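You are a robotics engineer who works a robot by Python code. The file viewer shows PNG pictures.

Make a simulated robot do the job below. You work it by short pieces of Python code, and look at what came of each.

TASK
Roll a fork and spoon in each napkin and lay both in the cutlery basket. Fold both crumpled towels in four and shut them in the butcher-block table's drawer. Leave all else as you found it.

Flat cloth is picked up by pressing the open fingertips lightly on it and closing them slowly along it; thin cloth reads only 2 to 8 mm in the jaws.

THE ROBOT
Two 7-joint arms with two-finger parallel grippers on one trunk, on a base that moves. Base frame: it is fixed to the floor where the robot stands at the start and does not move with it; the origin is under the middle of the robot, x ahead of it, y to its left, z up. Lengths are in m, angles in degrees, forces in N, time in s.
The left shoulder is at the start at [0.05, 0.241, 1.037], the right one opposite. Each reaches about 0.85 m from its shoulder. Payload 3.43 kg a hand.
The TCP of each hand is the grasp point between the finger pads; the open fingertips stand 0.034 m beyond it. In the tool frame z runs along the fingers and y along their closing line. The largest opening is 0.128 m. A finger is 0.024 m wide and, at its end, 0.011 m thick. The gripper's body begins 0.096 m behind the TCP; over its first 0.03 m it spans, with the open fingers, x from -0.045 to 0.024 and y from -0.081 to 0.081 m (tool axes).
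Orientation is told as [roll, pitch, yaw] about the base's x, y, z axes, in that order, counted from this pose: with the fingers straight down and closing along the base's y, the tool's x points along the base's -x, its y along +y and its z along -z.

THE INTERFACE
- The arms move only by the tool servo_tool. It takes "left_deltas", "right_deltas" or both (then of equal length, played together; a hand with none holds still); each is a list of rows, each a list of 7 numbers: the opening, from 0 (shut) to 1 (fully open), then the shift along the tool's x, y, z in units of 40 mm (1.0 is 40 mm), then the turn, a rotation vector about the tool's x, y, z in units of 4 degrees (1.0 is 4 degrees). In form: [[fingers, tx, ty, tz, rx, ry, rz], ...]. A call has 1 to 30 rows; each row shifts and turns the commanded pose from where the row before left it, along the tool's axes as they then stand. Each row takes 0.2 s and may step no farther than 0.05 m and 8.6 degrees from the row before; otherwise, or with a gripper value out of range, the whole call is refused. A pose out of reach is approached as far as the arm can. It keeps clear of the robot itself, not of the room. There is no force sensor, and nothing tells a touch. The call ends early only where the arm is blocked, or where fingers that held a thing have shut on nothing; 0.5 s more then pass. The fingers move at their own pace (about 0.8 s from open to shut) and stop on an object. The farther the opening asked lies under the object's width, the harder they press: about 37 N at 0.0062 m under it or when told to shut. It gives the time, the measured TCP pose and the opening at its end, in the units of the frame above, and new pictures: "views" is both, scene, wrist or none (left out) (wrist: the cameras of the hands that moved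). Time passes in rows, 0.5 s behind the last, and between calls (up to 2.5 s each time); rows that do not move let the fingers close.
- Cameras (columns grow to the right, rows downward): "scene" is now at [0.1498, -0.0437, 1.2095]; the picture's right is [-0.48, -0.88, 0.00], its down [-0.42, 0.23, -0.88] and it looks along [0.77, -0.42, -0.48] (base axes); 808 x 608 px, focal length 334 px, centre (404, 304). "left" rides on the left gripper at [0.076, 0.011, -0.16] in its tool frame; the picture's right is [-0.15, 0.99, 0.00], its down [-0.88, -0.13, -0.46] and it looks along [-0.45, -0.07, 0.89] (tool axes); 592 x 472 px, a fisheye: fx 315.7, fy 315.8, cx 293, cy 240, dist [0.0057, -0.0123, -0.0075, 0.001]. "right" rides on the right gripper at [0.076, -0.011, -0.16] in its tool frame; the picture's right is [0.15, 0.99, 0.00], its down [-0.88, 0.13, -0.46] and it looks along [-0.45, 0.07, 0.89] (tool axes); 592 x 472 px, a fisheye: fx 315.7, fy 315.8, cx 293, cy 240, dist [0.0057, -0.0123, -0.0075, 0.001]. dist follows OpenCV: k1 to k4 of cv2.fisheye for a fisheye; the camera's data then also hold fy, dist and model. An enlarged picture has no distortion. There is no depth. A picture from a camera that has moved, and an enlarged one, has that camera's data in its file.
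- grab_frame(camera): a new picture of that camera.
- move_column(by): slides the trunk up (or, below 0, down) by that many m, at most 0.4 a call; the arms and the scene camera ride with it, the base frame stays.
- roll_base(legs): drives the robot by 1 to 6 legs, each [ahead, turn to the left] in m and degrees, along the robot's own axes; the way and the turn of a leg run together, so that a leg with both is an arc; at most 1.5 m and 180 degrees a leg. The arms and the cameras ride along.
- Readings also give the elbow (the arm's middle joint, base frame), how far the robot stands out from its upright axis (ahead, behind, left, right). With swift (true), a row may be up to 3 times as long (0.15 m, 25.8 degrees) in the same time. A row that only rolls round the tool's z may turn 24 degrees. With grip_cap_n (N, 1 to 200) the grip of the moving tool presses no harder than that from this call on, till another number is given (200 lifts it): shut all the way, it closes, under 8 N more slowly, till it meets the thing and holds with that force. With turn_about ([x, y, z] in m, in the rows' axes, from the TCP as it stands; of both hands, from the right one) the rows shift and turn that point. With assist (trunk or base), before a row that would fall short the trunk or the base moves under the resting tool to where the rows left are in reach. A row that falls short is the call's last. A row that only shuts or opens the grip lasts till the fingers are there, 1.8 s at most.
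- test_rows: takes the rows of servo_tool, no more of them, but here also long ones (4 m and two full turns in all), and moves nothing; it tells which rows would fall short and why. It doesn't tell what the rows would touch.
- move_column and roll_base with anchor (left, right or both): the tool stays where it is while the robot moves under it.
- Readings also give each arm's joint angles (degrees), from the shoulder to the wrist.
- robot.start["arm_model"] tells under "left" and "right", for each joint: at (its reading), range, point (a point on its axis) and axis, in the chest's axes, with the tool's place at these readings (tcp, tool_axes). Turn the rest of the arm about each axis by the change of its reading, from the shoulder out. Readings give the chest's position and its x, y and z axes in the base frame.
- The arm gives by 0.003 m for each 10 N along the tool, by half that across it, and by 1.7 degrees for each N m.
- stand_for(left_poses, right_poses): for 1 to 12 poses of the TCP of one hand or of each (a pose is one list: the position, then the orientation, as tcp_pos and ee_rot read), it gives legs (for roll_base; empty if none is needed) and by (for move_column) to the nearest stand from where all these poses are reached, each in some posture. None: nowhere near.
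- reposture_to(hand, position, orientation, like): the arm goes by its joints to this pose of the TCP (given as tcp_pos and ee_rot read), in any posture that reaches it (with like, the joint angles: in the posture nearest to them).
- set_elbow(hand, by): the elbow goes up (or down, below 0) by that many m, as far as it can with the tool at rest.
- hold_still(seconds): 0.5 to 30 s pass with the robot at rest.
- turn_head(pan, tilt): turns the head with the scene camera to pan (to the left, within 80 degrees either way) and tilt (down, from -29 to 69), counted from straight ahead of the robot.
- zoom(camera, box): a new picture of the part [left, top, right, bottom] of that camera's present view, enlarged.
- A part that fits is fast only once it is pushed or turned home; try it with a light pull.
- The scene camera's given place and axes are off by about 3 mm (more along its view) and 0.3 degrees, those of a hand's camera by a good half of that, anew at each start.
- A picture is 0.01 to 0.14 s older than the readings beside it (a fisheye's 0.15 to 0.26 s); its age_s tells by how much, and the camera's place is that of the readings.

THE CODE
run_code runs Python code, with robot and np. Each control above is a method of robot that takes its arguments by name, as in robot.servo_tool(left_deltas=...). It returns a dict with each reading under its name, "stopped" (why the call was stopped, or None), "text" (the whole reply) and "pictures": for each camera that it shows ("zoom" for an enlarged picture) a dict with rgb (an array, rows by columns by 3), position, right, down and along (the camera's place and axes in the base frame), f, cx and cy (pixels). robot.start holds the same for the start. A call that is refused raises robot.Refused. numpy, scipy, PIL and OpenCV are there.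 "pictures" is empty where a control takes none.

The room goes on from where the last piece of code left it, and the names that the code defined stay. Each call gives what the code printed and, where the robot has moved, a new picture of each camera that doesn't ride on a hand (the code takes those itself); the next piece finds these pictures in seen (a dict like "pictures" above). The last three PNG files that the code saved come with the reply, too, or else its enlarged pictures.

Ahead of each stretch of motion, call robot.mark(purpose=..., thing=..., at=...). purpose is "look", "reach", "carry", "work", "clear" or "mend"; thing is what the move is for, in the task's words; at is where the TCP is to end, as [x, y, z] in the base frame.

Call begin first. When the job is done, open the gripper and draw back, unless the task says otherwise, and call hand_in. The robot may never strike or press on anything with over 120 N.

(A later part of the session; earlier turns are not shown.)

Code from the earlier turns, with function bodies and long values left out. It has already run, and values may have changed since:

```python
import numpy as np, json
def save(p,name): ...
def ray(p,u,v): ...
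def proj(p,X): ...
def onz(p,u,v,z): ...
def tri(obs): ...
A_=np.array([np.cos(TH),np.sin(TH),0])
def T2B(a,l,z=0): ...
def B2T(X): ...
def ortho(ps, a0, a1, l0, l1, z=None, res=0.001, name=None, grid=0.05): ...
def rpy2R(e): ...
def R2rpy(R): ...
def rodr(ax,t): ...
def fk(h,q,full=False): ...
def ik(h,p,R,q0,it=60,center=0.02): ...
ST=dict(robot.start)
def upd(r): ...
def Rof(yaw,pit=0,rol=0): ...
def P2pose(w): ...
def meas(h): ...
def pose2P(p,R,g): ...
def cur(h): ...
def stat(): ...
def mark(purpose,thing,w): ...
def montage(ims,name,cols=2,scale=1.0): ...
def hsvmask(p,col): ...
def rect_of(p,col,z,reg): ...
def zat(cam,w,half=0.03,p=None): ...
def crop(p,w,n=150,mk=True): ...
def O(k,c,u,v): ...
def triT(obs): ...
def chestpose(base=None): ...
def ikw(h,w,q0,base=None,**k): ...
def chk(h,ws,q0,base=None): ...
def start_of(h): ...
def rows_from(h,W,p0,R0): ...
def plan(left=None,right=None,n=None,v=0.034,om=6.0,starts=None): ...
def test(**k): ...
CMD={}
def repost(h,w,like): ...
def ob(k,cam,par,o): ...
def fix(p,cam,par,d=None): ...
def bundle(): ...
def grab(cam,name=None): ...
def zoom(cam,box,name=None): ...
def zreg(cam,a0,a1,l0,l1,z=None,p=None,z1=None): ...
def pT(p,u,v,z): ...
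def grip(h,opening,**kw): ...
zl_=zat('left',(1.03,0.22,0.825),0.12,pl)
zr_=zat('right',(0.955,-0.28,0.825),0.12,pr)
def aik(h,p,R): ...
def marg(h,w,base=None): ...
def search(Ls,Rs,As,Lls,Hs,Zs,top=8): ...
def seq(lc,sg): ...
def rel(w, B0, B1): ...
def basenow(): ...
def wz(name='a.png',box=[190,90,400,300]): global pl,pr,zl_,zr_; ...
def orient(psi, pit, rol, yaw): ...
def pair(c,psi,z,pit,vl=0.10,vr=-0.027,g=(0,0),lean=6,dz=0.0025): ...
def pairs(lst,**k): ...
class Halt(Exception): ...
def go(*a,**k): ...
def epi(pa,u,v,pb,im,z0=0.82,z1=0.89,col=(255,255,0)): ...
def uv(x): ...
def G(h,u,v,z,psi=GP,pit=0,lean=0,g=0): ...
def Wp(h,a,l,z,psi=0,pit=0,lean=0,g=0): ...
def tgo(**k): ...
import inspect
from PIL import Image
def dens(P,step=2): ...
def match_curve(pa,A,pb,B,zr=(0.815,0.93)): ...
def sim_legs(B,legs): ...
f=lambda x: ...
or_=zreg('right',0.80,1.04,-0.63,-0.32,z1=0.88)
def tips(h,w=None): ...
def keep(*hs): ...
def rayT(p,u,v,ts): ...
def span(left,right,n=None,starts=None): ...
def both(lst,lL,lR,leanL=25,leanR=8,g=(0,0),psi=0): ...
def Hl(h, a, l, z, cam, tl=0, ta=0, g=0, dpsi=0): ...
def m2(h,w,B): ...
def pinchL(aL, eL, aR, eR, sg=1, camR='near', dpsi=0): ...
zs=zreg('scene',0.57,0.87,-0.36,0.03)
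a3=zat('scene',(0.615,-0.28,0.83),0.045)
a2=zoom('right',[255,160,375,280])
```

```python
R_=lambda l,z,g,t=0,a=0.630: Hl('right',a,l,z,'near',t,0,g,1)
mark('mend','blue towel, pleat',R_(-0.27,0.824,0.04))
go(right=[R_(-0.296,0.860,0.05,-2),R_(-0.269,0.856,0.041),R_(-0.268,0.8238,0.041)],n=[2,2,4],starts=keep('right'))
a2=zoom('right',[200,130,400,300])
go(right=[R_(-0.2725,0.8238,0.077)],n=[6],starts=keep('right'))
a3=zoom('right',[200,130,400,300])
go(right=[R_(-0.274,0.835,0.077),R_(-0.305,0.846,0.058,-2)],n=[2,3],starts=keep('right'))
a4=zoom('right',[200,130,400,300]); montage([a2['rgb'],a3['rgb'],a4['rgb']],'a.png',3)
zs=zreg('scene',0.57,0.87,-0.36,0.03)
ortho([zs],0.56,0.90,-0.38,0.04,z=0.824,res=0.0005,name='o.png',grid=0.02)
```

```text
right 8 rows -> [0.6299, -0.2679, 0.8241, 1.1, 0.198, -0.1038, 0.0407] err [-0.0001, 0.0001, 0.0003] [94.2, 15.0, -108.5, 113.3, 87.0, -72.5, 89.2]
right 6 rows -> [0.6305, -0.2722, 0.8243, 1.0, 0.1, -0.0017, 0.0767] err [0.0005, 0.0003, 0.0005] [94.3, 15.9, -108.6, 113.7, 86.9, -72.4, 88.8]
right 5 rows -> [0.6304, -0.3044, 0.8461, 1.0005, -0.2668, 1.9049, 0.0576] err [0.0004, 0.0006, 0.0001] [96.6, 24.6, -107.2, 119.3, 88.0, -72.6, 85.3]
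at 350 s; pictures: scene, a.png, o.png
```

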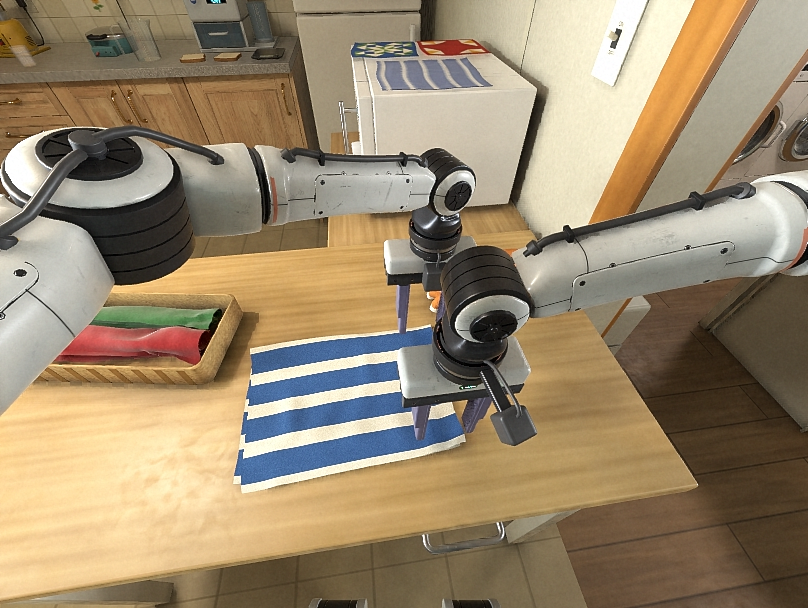

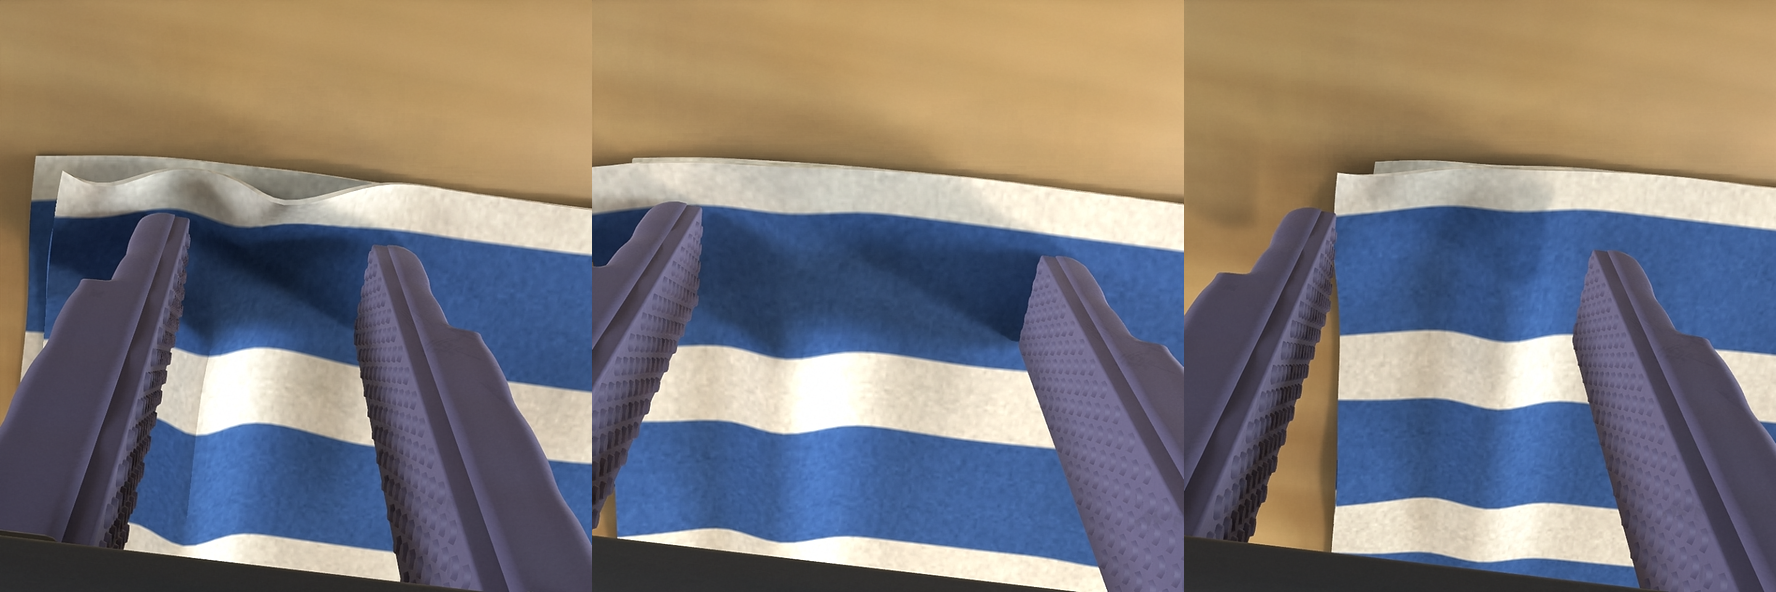

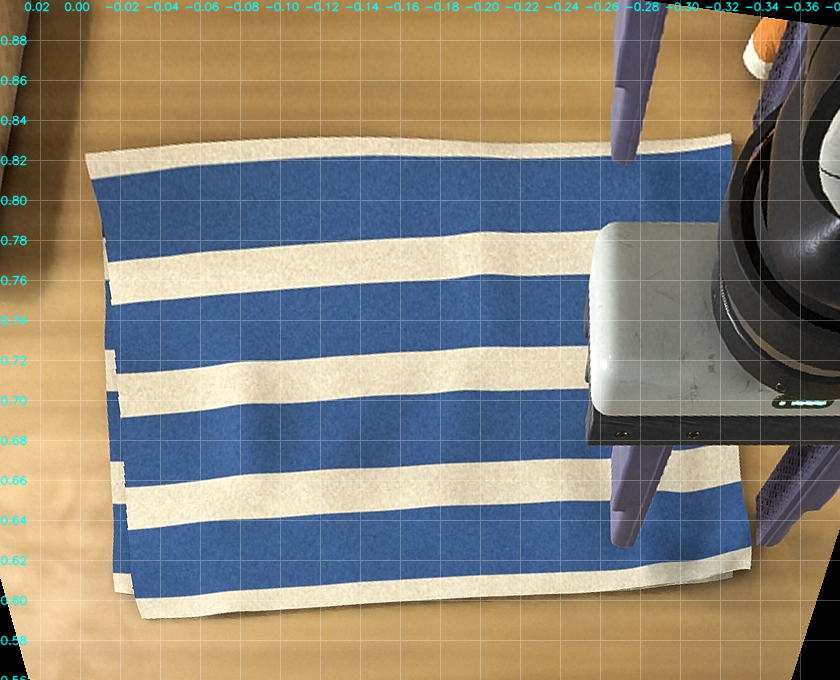

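```python
L_=lambda l,z,g,t=0,a=0.809: Hl('left',a,l,z,'far',t,0,g,1)
R_=lambda l,z,g,t=0,a=0.633: Hl('right',a,l,z,'near',t,0,g,1)
mark('reach','blue towel, right edge',L_(-0.281,0.822,0))
go(left=[L_(-0.3055,0.835,0.057,-4),L_(-0.3055,0.8212,0.057,-4)],right=[R_(-0.3115,0.836,0.063,-4),R_(-0.3115,0.8212,0.063,-3.7)],n=[2,2],starts=keep())
go(left=[L_(-0.294,0.8212,0.032,-6)],right=[R_(-0.298,0.8212,0.034,-6)],n=[5],starts=keep())
wz('a.png',[200,110,390,290])
a3=zat('scene',(0.62,-0.29,0.83),0.045); a4=zat('scene',(0.81,-0.29,0.83),0.045); montage([a4['rgb'],a3['rgb']],'b.png',2)
```

```text
left 4 rows -> [0.8089, -0.3056, 0.8226, -179.1983, -0.1482, 3.7024, 0.0563] err [-0.0001, -0.0001, 0.0014] [91.0, -5.2, -109.2, 57.0, 100.1, -77.9, -110.6]
right 4 rows -> [0.6335, -0.3114, 0.8229, 1.0021, -0.0353, 3.7012, 0.0626] err [0.0005, 0.0001, 0.0017] [94.4, 26.7, -110.0, 118.7, 85.1, -68.7, 83.3]
left 5 rows -> [0.8085, -0.295, 0.8228, -178.9949, 0.1016, 5.7991, 0.0315] err [-0.0005, -0.001, 0.0016] [91.1, -5.2, -109.6, 57.0, 99.9, -79.7, -110.5]
right 5 rows -> [0.6333, -0.2994, 0.8227, 1.1047, 0.0021, 5.3009, 0.0342] err [0.0003, -0.0014, 0.0015] [93.6, 26.0, -109.2, 118.3, 85.0, -67.7, 83.5]
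Traceback (most recent call last):
  File "code161", line 7, in <module>
    a3=zat('scene',(0.62,-0.29,0.83),0.045); a4=zat('scene',(0.81,-0.29,0.83),0.045); montage([a4['rgb'],a3['rgb']],'b.png',2)
  File "code13", line 4, in zat
    p=p or grab(cam); X=T2B(*w); uv=proj(p,X); d=np.linalg.norm(X-p['position']); H,W=p['rgb'].shape[:2]
                        ~~~^^^^
  File "code5", line 4, in T2B
    def T2B(a,l,z=0): return a*A_+l*L_+np.array([0,0,z])
                                  ~^~~
TypeError: unsupported operand type(s) for *: 'float' and 'function'
at 353 s; pictures: scene, a.png
```

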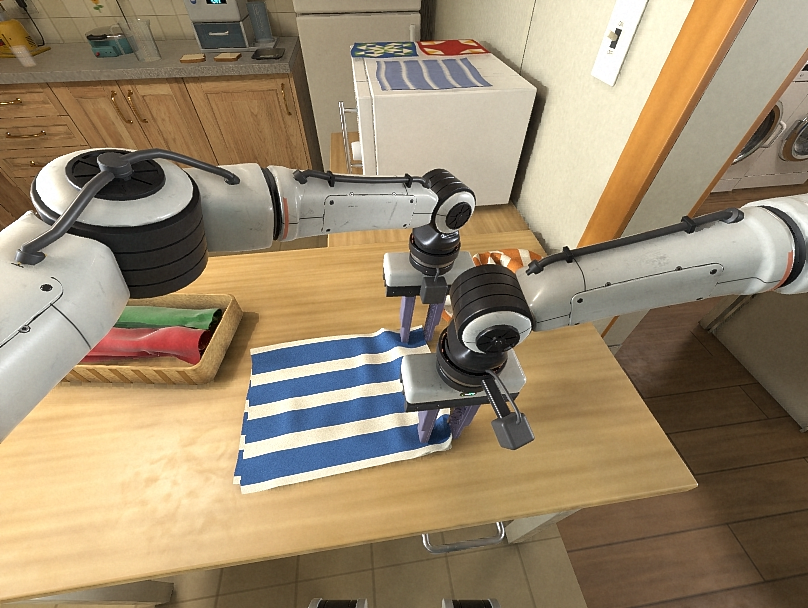

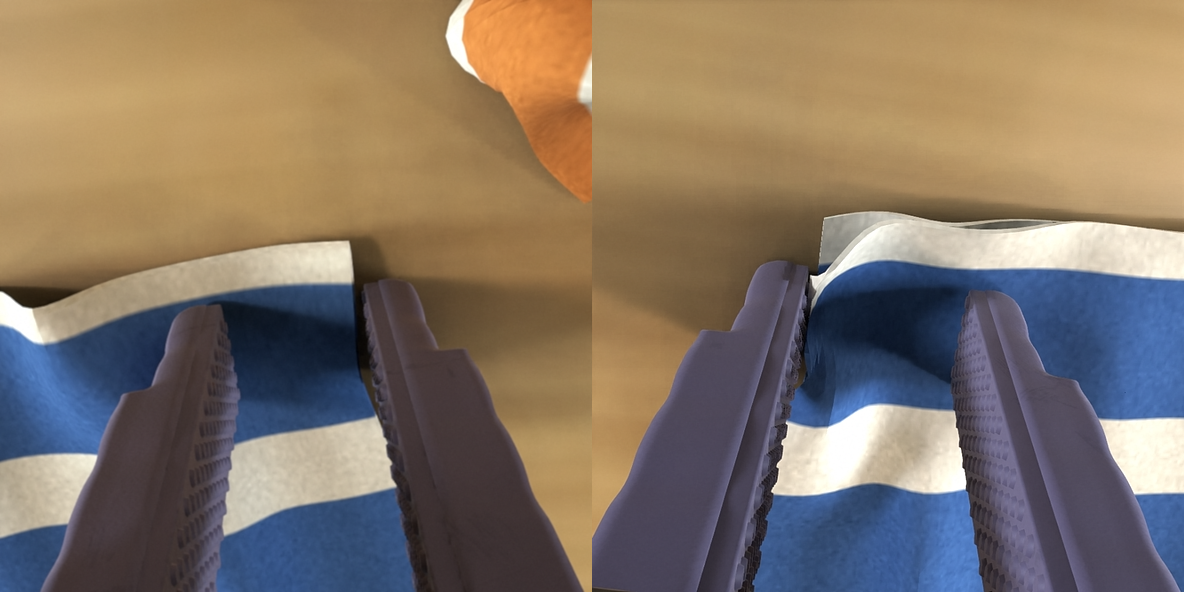

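```python
FL,FR=L_,R_
L_=np.array([-A_[1],A_[0],0.0]); del R_
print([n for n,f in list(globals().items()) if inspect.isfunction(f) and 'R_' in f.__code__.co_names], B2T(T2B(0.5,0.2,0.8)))
go(left=[FL(-0.294,0.8188,0.032,-2.5)],right=[FR(-0.298,0.8188,0.034,-2.5)],n=[3],starts=keep())
go(left=[FL(-0.289,0.8188,0.018,-3.5)],right=[FR(-0.292,0.8188,0.019,-3.5)],n=[4],starts=keep())
wz('a.png',[200,110,390,290])
a3=zat('scene',(0.62,-0.29,0.83),0.045); a4=zat('scene',(0.81,-0.29,0.83),0.045); montage([a4['rgb'],a3['rgb']],'b.png',2)
```

```text
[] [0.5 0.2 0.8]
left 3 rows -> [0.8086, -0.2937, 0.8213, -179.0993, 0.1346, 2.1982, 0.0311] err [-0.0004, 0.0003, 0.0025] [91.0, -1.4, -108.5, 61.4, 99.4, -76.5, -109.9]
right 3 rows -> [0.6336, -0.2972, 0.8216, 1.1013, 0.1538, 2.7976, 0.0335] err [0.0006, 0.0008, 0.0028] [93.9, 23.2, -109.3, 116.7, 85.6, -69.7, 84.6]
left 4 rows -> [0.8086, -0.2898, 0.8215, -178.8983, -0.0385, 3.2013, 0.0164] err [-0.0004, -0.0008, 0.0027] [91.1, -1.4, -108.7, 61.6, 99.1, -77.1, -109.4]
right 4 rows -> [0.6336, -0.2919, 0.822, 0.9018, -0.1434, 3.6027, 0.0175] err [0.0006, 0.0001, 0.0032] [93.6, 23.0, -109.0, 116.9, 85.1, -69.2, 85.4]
at 355 s; pictures: scene, a.png, b.png
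```

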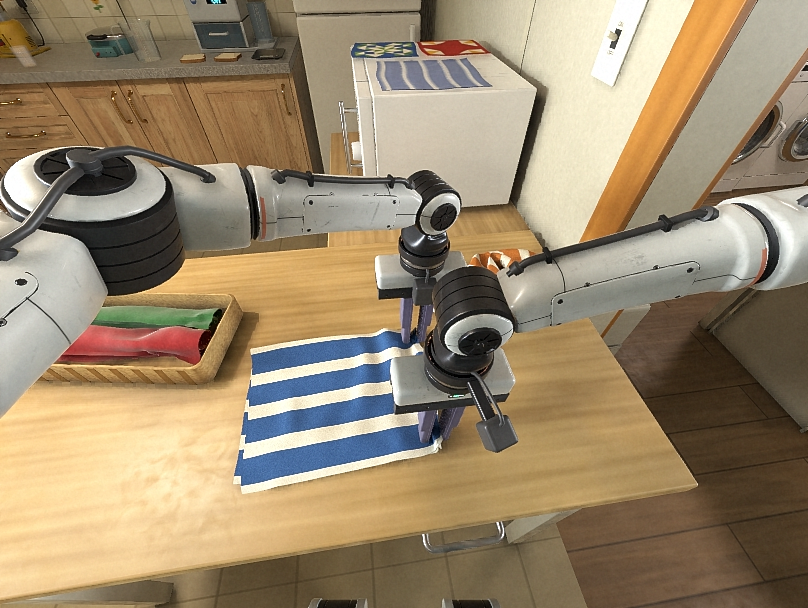

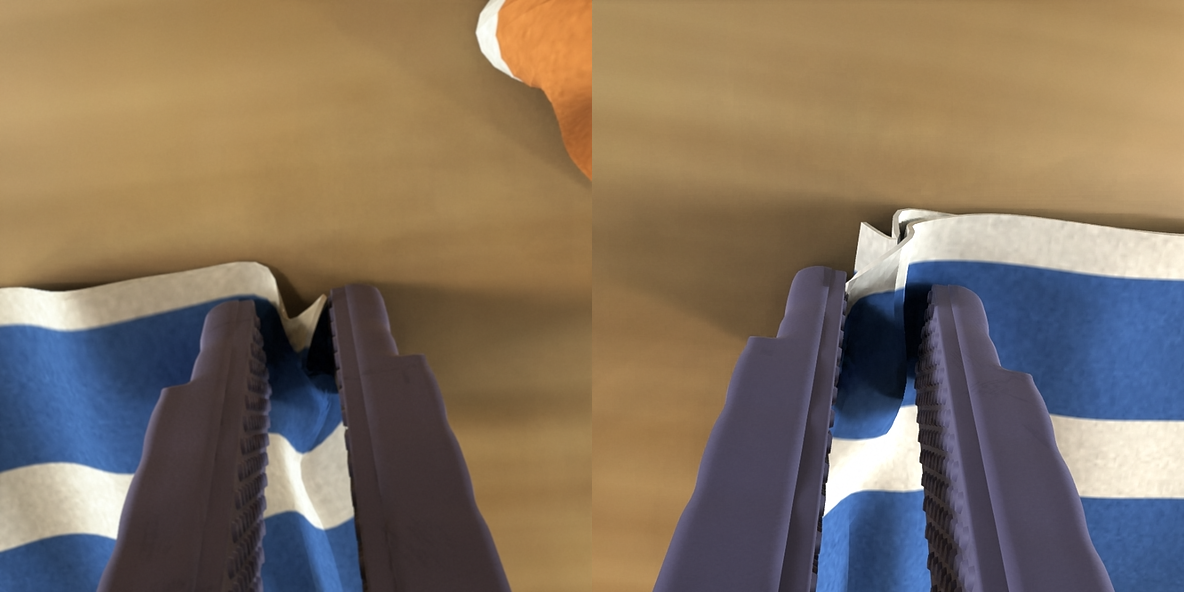

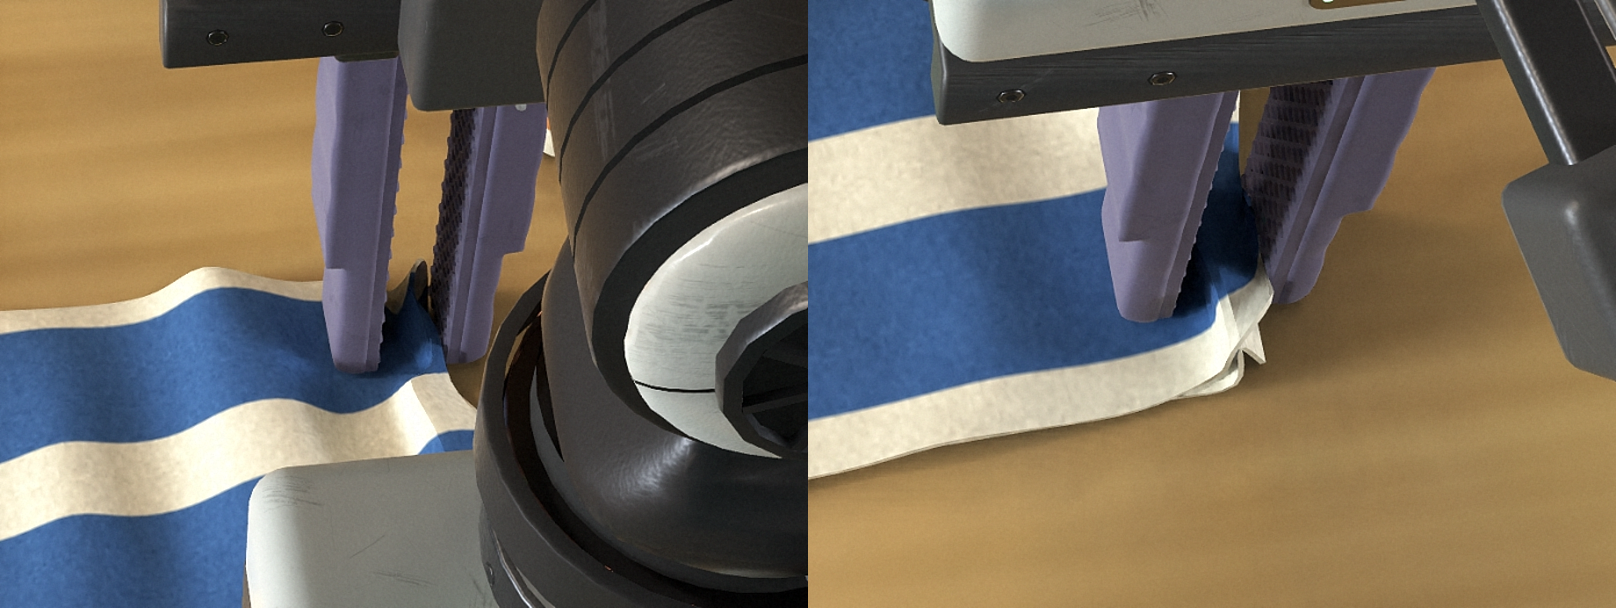

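```python
go(left=[FL(-0.286,0.8195,0.0,-3)],right=[FR(-0.289,0.8195,0.0,-3)],n=[4],starts=keep()); grip(['left','right'],0)
mark('work','blue towel, second fold',FR(-0.03,0.84,0))
Ls=[FL(-0.278,0.865,0,0,0.8095),FL(-0.225,0.905,0,6,0.8095),Hl('left',0.8095,-0.168,0.915,'far',10,4,0,1)]
Rs=[FR(-0.282,0.865,0,0,0.631),FR(-0.23,0.905,0,6,0.629),FR(-0.174,0.915,0,10,0.627)]
tgo(left=Ls,right=Rs,n=[3,3,3],starts=keep())
print(ST['left_grip_width'],ST['right_grip_width'])
wz('a.png',[150,70,440,320])
zs=zreg('scene',0.57,0.87,-0.32,0.03,z1=0.9); save(zs,'z.png')
```

```text
left 4 rows -> [0.808, -0.2869, 0.822, -178.798, -0.1308, 3.3035, 0.0031] err [-0.001, -0.0009, 0.0025] [91.3, -0.8, -108.8, 62.6, 98.9, -77.1, -109.0]
right 4 rows -> [0.6336, -0.2886, 0.8223, 1.2019, -0.1329, 3.2035, 0.0083] err [0.0006, 0.0004, 0.0028] [93.6, 22.0, -108.8, 116.4, 85.2, -69.7, 85.6]
grip [0.0031, 0.0083]
left 9 rows -> [0.8076, -0.1688, 0.9161, -178.4792, -3.7681, -10.1049, 0.0029] err [-0.0019, -0.0008, 0.0011] [102.0, 34.5, -103.7, 97.6, 99.1, -71.2, -109.7]
right 9 rows -> [0.6273, -0.1734, 0.9153, 0.9139, -0.1587, -9.9988, 0.0045] err [0.0003, 0.0006, 0.0003] [103.5, -9.4, -98.9, 93.6, 103.2, -88.4, 91.8]
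0.0029 0.0045
at 359 s; pictures: scene, a.png, z.png
```

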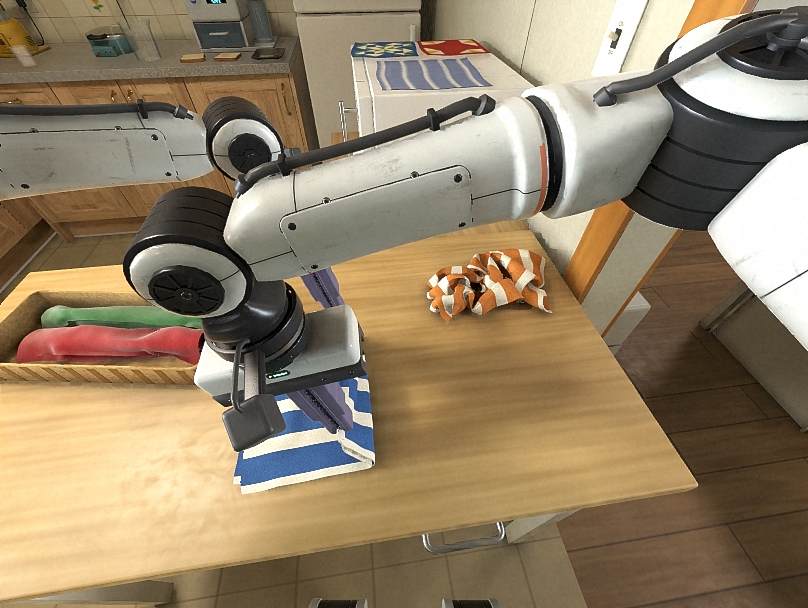

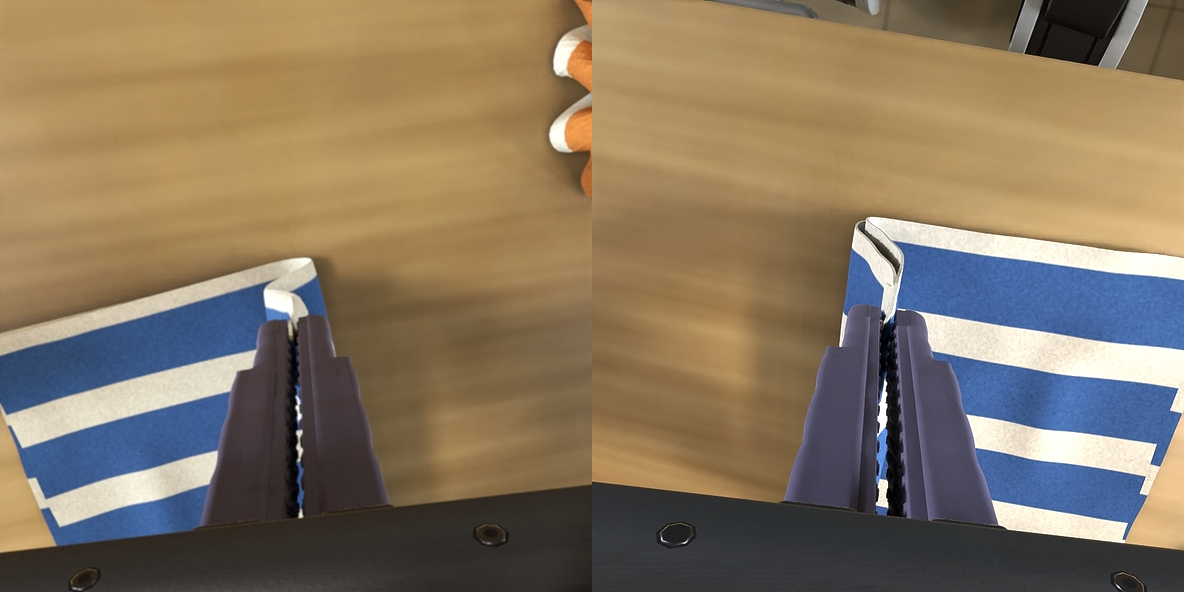

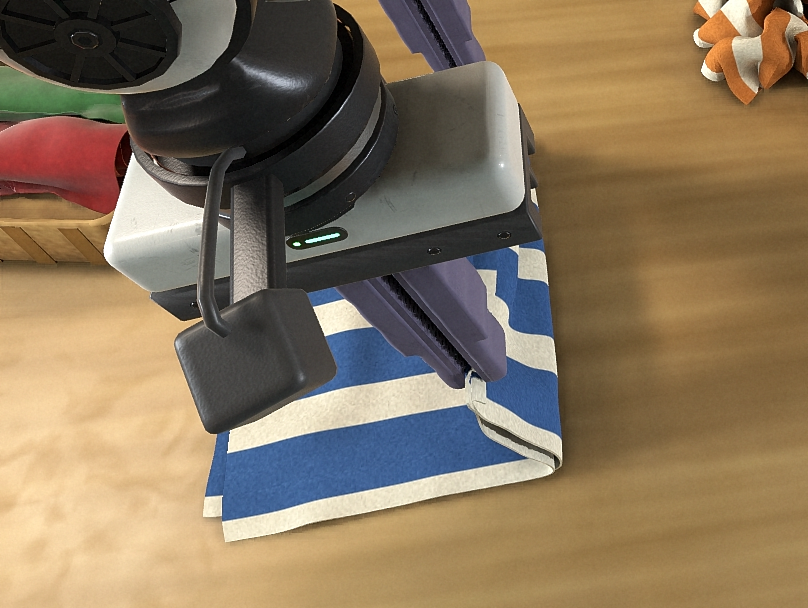

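```python
B=basenow()
for hd in (10,14,18,21,24):
    Bq=(B[0],B[1],hd,1.168)
    print(hd,'apex',m2('left',cur('left'),Bq),m2('right',cur('right'),Bq),'end',[(t,m2('left',Hl('left',0.805,-0.025,0.84,'far',t,6),Bq),m2('right',Hl('right',0.622,-0.034,0.84,'near',t,0),Bq)) for t in (15,20,25)])
```

```text
10 apex 31 27 end [(15, 35, -1), (20, 31, -8), (25, 27, -16)]
14 apex 25 27 end [(15, 32, 7), (20, 28, 0), (25, 24, -8)]
18 apex 19 26 end [(15, 29, 13), (20, 26, 7), (25, 22, 0)]
21 apex 14 25 end [(15, 27, 17), (20, 23, 12), (25, 19, 6)]
24 apex 8 22 end [(15, 24, 20), (20, 21, 16), (25, 17, 11)]
at 359 s; pictures: none, as the robot has not moved
```

```python
r=upd(robot.roll_base(legs=[[0,29]],anchor='both')); print(r['stopped']); stat()
CMD['left']=start_of('left'); CMD['right']=start_of('right')
Ls=[Hl('left',0.807,-0.105,0.895,'far',14,5,0,0),Hl('left',0.805,-0.06,0.860,'far',18,6,0,-1),Hl('left',0.804,-0.042,0.842,'far',20,6,0,-1)]
Rs=[FR(-0.116,0.895,0,14,0.624),Hl('right',0.621,-0.073,0.860,'near',18,0,0,0),Hl('right',0.619,-0.056,0.840,'near',20,0,0,0)]
tgo(left=Ls,right=Rs,n=[3,3,2],starts=keep())
wz('a.png',[150,70,440,320])
zs=zreg('scene',0.57,0.87,-0.22,0.03,z1=0.85); save(zs,'z.png')
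```

```text
None
left [0.8082, -0.1666, 0.9158, -177.9736, -4.053, -9.9648, 0.0029] [96.1, -9.7, -97.5, 58.5, 103.7, -76.0, -133.0]
right [0.6279, -0.1716, 0.9155, 1.2192, -0.4158, -10.1936, 0.0045] [106.6, 21.4, -103.6, 119.1, 104.3, -85.6, 114.4]
base [ 0.305 -0.206] 21.7 chest z 1.1693 t 363.9 out [0.58, 0.28, 0.3, 0.4]
left 8 rows -> [0.8024, -0.0422, 0.8428, -179.1523, -5.6908, -20.0227, 0.0029] err [-0.0016, -0.0002, 0.0008] [85.6, 14.3, -97.0, 70.4, 103.2, -65.4, -149.5]
right 8 rows -> [0.6207, -0.056, 0.8412, -0.2131, -0.2264, -20.2009, 0.0043] err [0.0017, -0.0, 0.0012] [95.4, -8.9, -109.6, 81.3, 105.1, -89.9, 108.5]
at 366 s; pictures: scene, a.png, z.png
```

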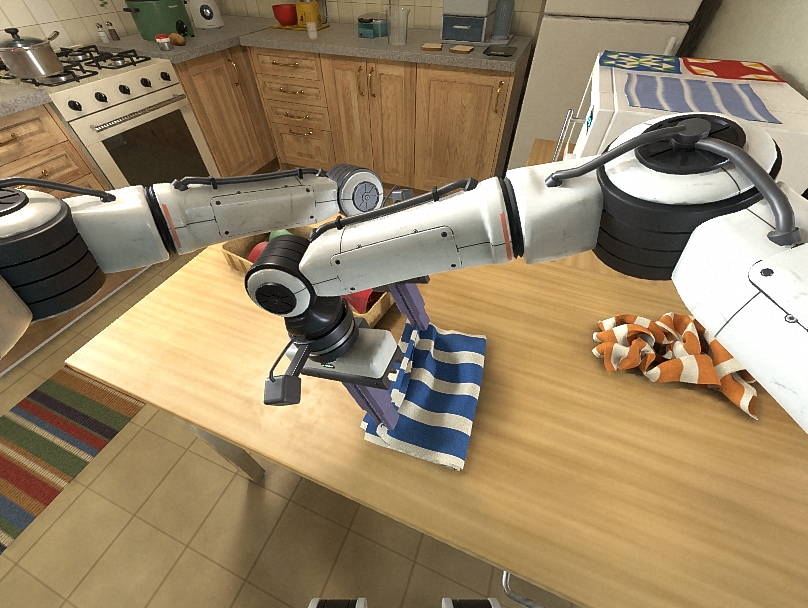

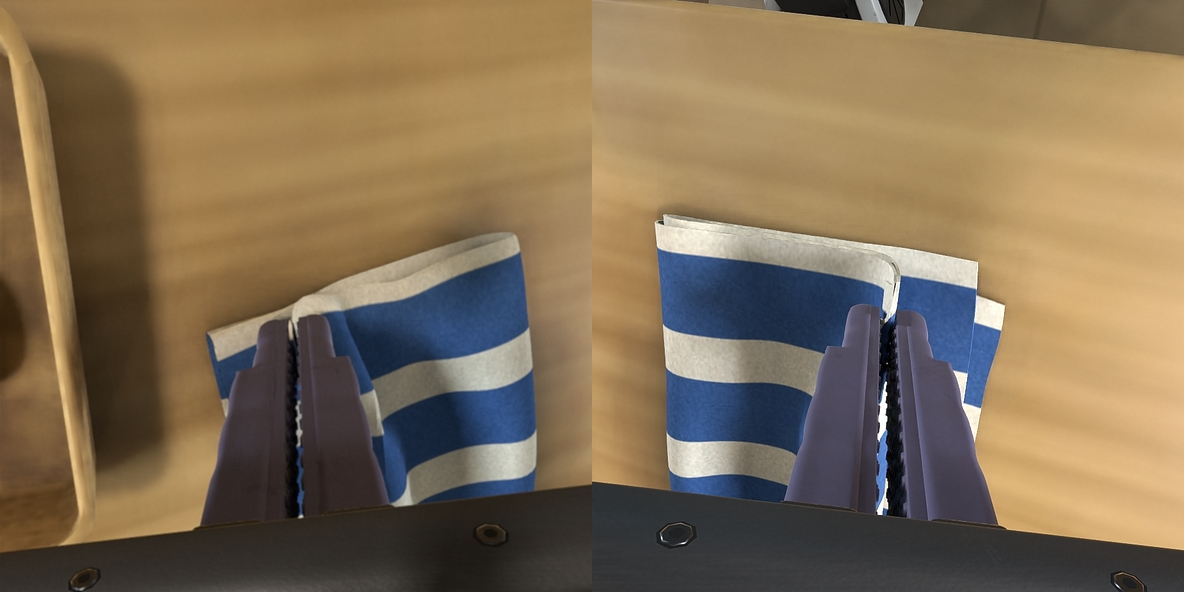

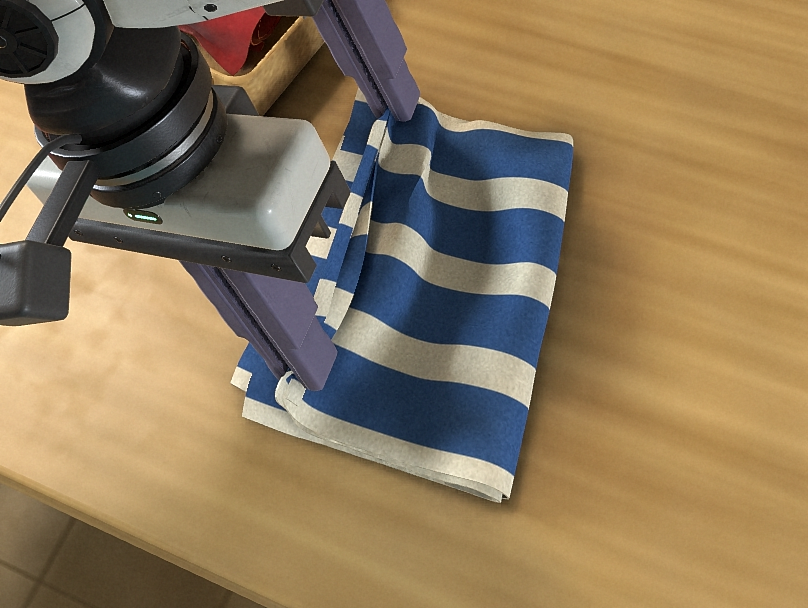

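```python
print('far fold',triT([(zl_,517,237),(zs,572,137)]),'near fold',triT([(zr_,64,221),(zs,510,498)]))
print('far-left',pT(zl_,207,333,0.823),'near-left T',pT(zr_,386,262,0.824),'B',pT(zr_,413,305,0.822))
```

```text
far fold ([0.8245, -0.1524, 0.8353], [0.0, 0.0]) near fold ([0.6005, -0.1711, 0.8265], [0.0002, 0.0002])
far-left [ 0.8127 -0.0104  0.823 ] near-left T [ 0.5882 -0.0285  0.824 ] B [ 0.602  -0.0153  0.822 ]
at 366 s; pictures: none, as the robot has not moved
```

```python
a1=zoom('left',[225,160,415,300]); a2=zreg('scene',0.76,0.84,-0.17,0.0,z1=0.85); montage([a2['rgb'],a1['rgb']],'a.png',2)
ortho([a1,],0.74,0.86,-0.19,0.02,z=0.83,res=0.0003,name='o.png',grid=0.02)
```

```text
at 366 s; pictures: a.png, o.png
```

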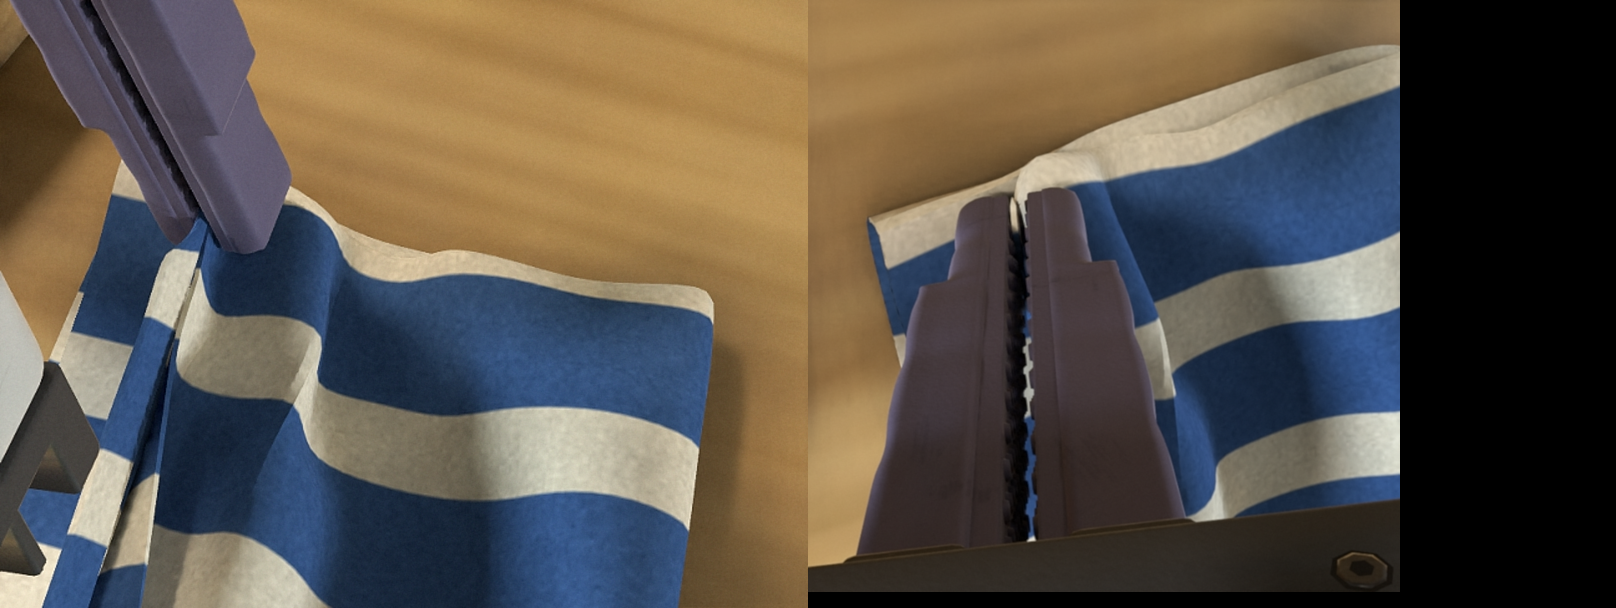

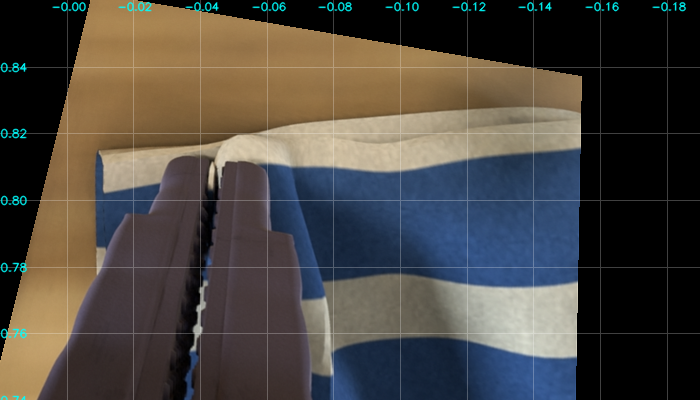

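```python
tgo(left=[Hl('left',0.803,-0.026,0.835,'far',22,6,0,-1)],right=[Hl('right',0.618,-0.054,0.834,'near',21,0,0,0)],n=[3],starts=keep())
a2=zreg('scene',0.57,0.87,-0.22,0.03,z1=0.85)
mark('clear','blue towel',[0.62,-0.02,0.87])
go(left=[Hl('left',0.803,-0.024,0.837,'far',20,6,0.016,-1)],right=[Hl('right',0.618,-0.052,0.836,'near',19,0,0.018,0)],n=[3],starts=keep())
Ls=[Hl('left',0.802,-0.008,0.836,'far',10,6,0.016,-1),Hl('left',0.800,0.002,0.872,'far',4,6,0.016,-1)]
Rs=[Hl('right',0.618,-0.026,0.835,'near',9,0,0.018,0),Hl('right',0.618,-0.010,0.872,'near',2,0,0.018,0)]
tgo(left=Ls,right=Rs,n=[3,3],starts=keep())
zs=zreg('scene',0.57,0.87,-0.22,0.03,z1=0.85); montage([a2['rgb'],zs['rgb']],'b.png',2)
wz('a.png',[170,70,490,340])
```

```text
left 3 rows -> [0.801, -0.0264, 0.8347, -179.0322, -5.365, -22.1187, 0.0029] err [-0.002, -0.0004, -0.0003] [83.6, 16.6, -95.8, 69.1, 104.5, -65.4, -153.8]
right 3 rows -> [0.62, -0.0537, 0.8348, -0.2141, -0.2236, -20.9009, 0.0045] err [0.002, 0.0003, 0.0008] [94.4, -10.2, -110.2, 79.3, 104.9, -90.3, 107.9]
left 3 rows -> [0.8033, -0.0237, 0.8372, -178.8356, -5.8972, -19.8908, 0.0164] err [0.0003, 0.0003, 0.0002] [84.7, 16.1, -96.6, 69.7, 103.0, -65.7, -151.8]
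right 3 rows -> [0.6186, -0.0522, 0.8362, -0.1058, 0.0344, -19.0, 0.0178] err [0.0006, -0.0002, 0.0002] [94.7, -8.8, -109.5, 81.5, 104.3, -88.8, 108.6]
Traceback (most recent call last):
  File "code168", line 7, in <module>
    tgo(left=Ls,right=Rs,n=[3,3],starts=keep())
    ~~~^^^^^^^^^^^^^^^^^^^^^^^^^^^^^^^^^^^^^^^^
  File "code83", line 7, in tgo
    if 'every row is in reach' not in t: raise Halt(t)
                                         ^^^^^^^^^^^^^
Halt: left hand would fall short: row 28, 29, 30 (row 28: joint 3, 7 at its end (1 is at the shoulder); short by 0.002 m and 14.0 degrees; another posture of the arm reaches the last pose; with assist the robot looks for a place from which the rows are in reach)
at 369 s; pictures: scene, 939_zoom.png
```

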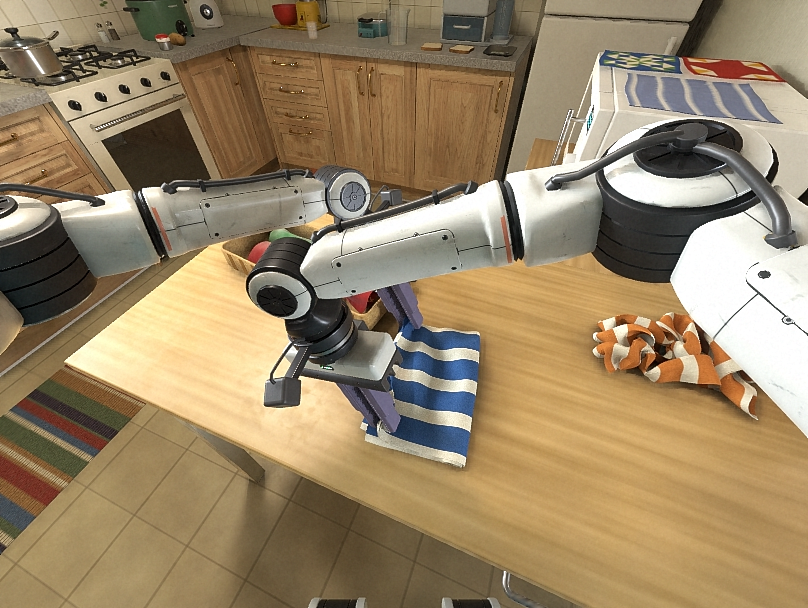

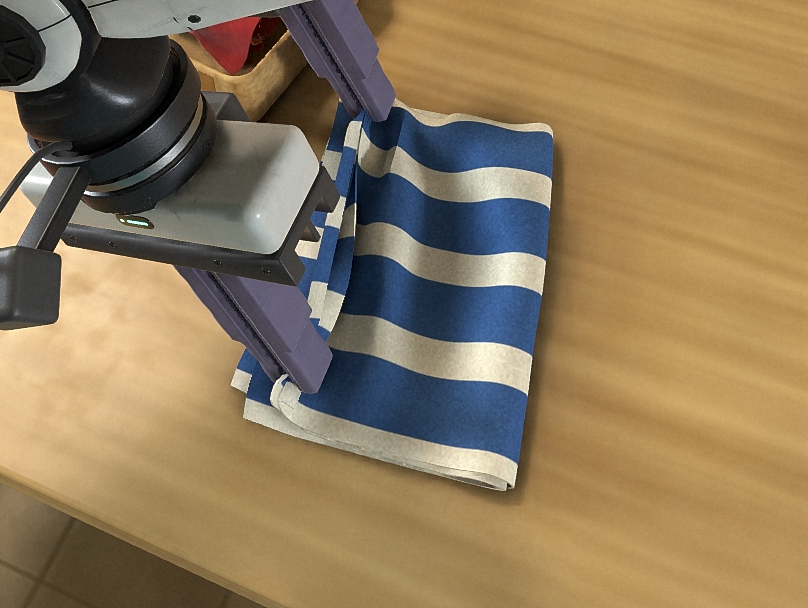

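```python
_plan0=plan
def plan(left=None,right=None,n=None,v=0.034,om=6.0,starts=None):
    H={}
    for h,ws in (('left',left),('right',right)):
        if ws is None: H[h]=None; continue
        y=(starts[h] if starts and h in starts else start_of(h))[3]; out=[]
        for w in ws:
            w=np.array(w,float); w[3]+=360*np.round((y-w[3])/360); y=w[3]; out.append(w)
        H[h]=out
    return _plan0(H['left'],H['right'],n,v,om,starts)
def keep(*hs):
    out={}
    for h in (hs or ('left','right')):
        c=start_of(h); d=c[3:6]-CMD[h][3:6]; d[0]=(d[0]+180)%360-180
        if np.linalg.norm(c[:3]-CMD[h][:3])>0.012 or np.linalg.norm(d)>4: print('stale',h); CMD[h]=c
        out[h]=CMD[h].copy()
    return out
test(left=Ls,right=Rs,n=[3,3],starts=keep())
zs=zreg('scene',0.57,0.87,-0.22,0.03,z1=0.85); save(zs,'z.png')
wz('a.png',[170,70,490,340])
```

```text
6 rows: every row is in reach
at 369 s; pictures: scene, z.png, a.png
```

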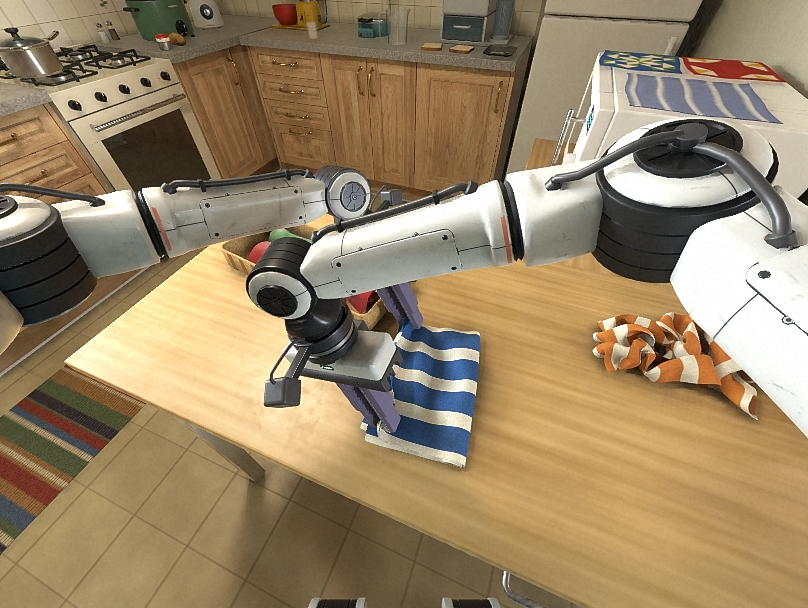

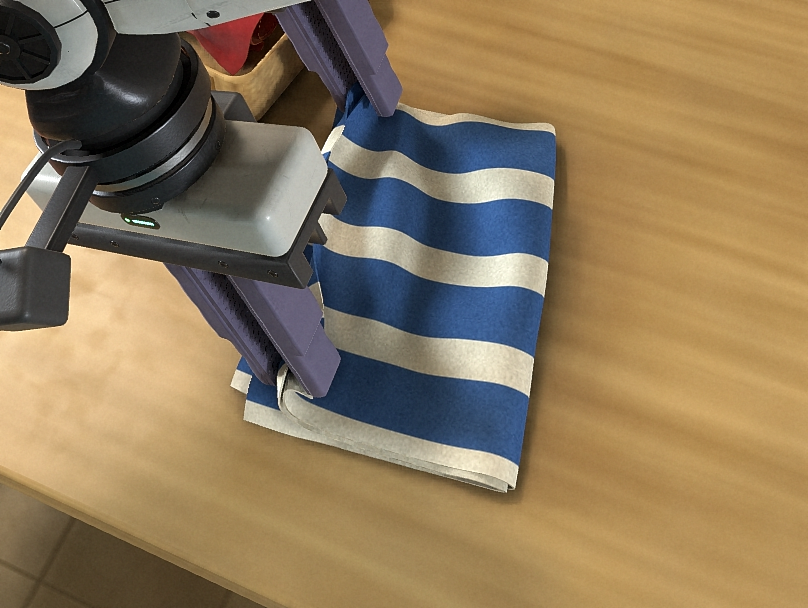

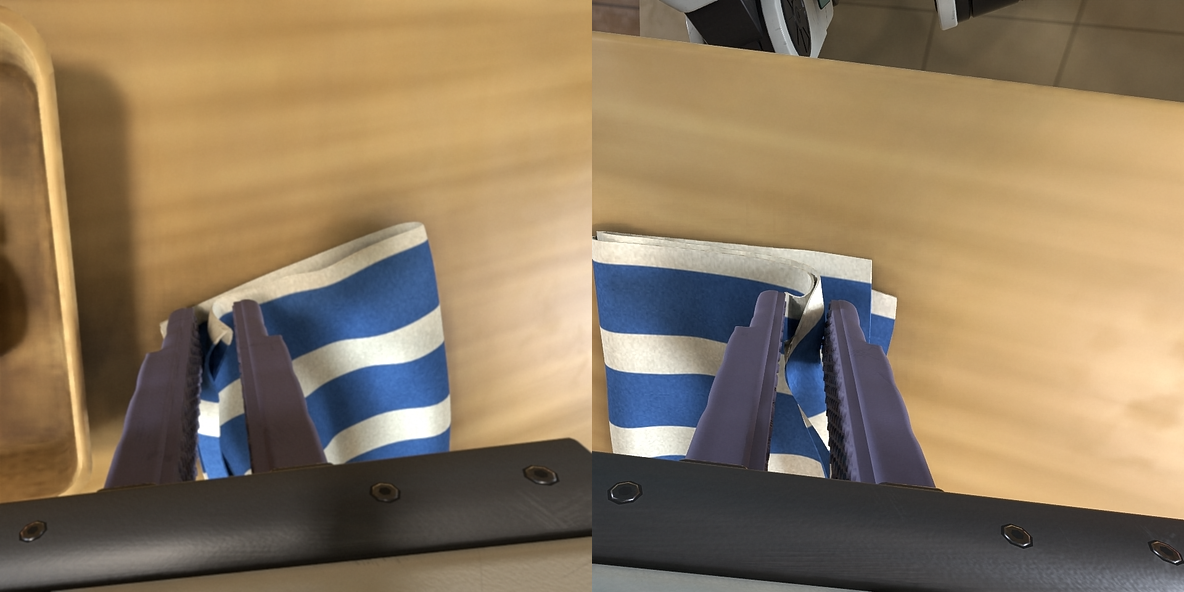

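```python
Ls=[Hl('left',0.802,-0.016,0.8335,'far',10,4,0.016,-1),Hl('left',0.801,0.004,0.832,'far',2,3,0.016,-1),Hl('left',0.798,0.006,0.875,'far',2,4,0.016,-1)]
Rs=[Hl('right',0.614,-0.047,0.8335,'near',8,0,0.018,0),Hl('right',0.613,-0.012,0.832,'near',0,0,0.018,0),Hl('right',0.614,-0.004,0.875,'near',0,0,0.018,0)]
tgo(left=Ls,right=Rs,n=[2,4,3],starts=keep())
zs=zreg('scene',0.57,0.87,-0.22,0.03,z1=0.85); save(zs,'z.png')
wz('a.png',[170,70,490,340])
```

```text
left 9 rows -> [0.7984, 0.0062, 0.8758, 179.2018, -4.2745, -1.8598, 0.0164] err [0.0004, 0.0002, 0.0008] [95.0, 10.1, -102.9, 71.3, 97.4, -75.8, -142.2]
right 9 rows -> [0.6142, -0.0044, 0.875, 0.0, 0.3, 0.0, 0.0178] err [0.0002, -0.0004, 0.0] [98.6, -0.1, -102.9, 94.2, 98.1, -76.5, 113.8]
at 371 s; pictures: scene, z.png, a.png
```

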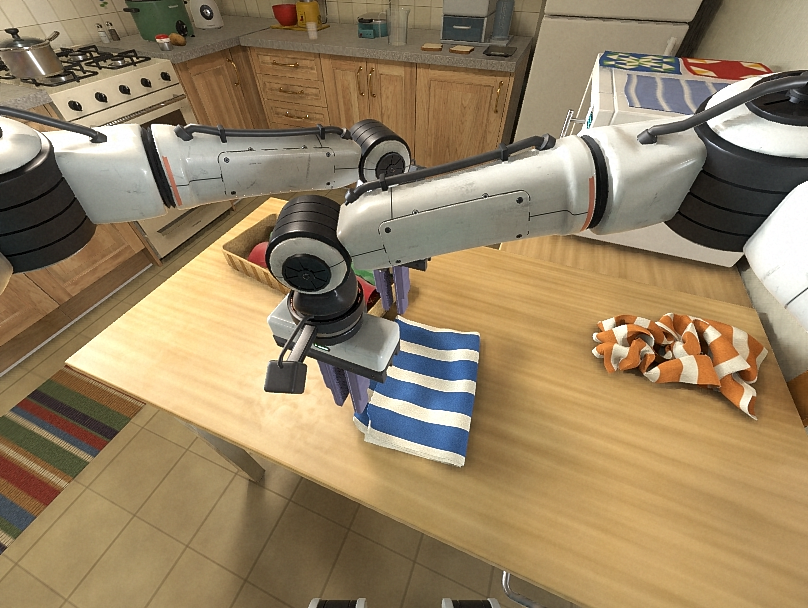

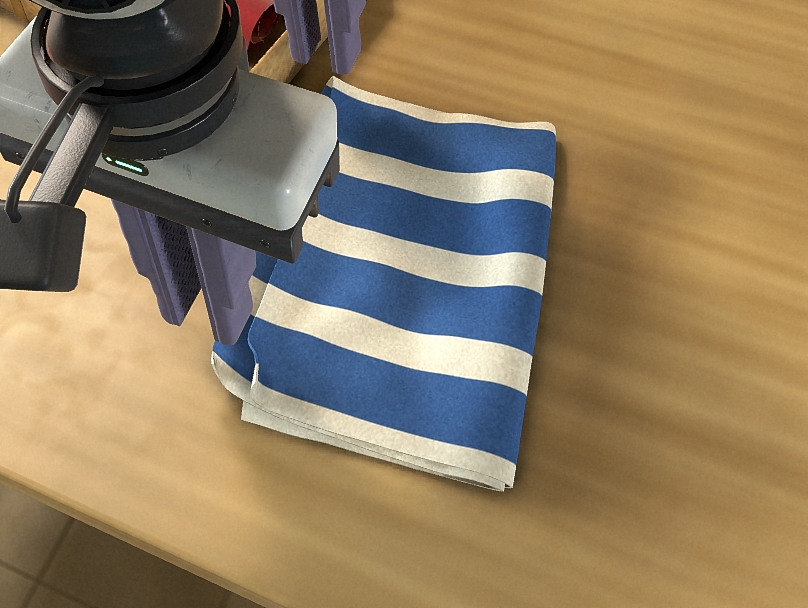

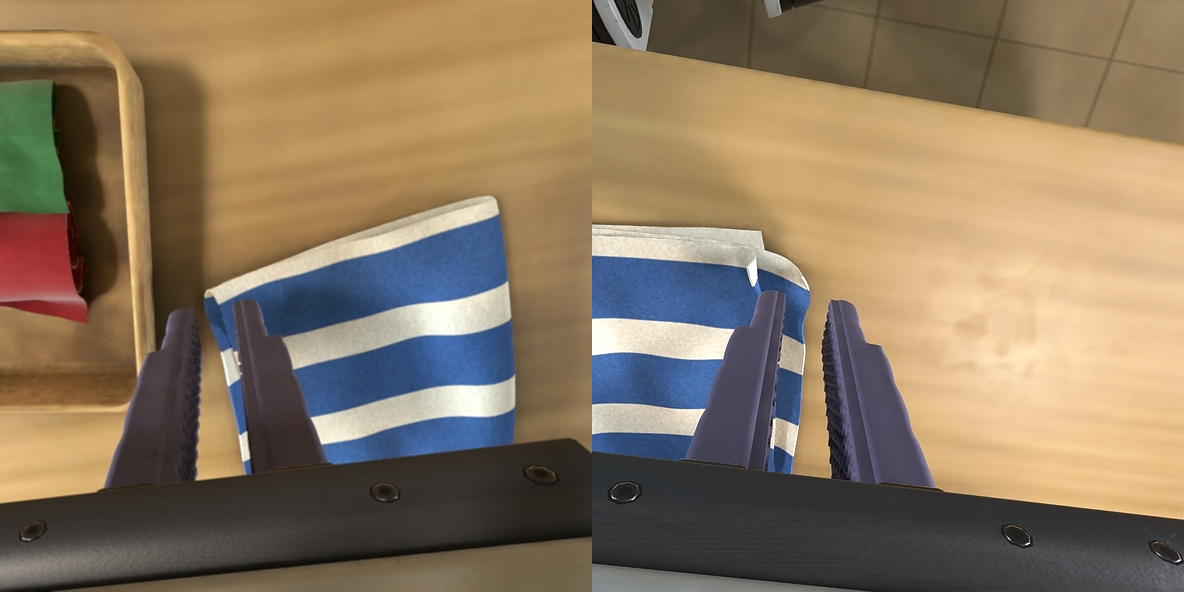

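```python
ortho([zs],0.56,0.86,-0.20,0.04,z=0.828,res=0.0005,name='o.png',grid=0.02)
o1=zreg('scene',0.81,1.03,-0.63,-0.50,z1=0.87); o2=zreg('scene',0.81,1.0,-0.47,-0.32,z1=0.87); montage([o2['rgb'],o1['rgb']],'a.png',2)
Image.fromarray(or_['rgb']).resize((1184,1184),Image.LANCZOS).save('b.png')
```

```text
at 371 s; pictures: o.png, a.png, b.png
```

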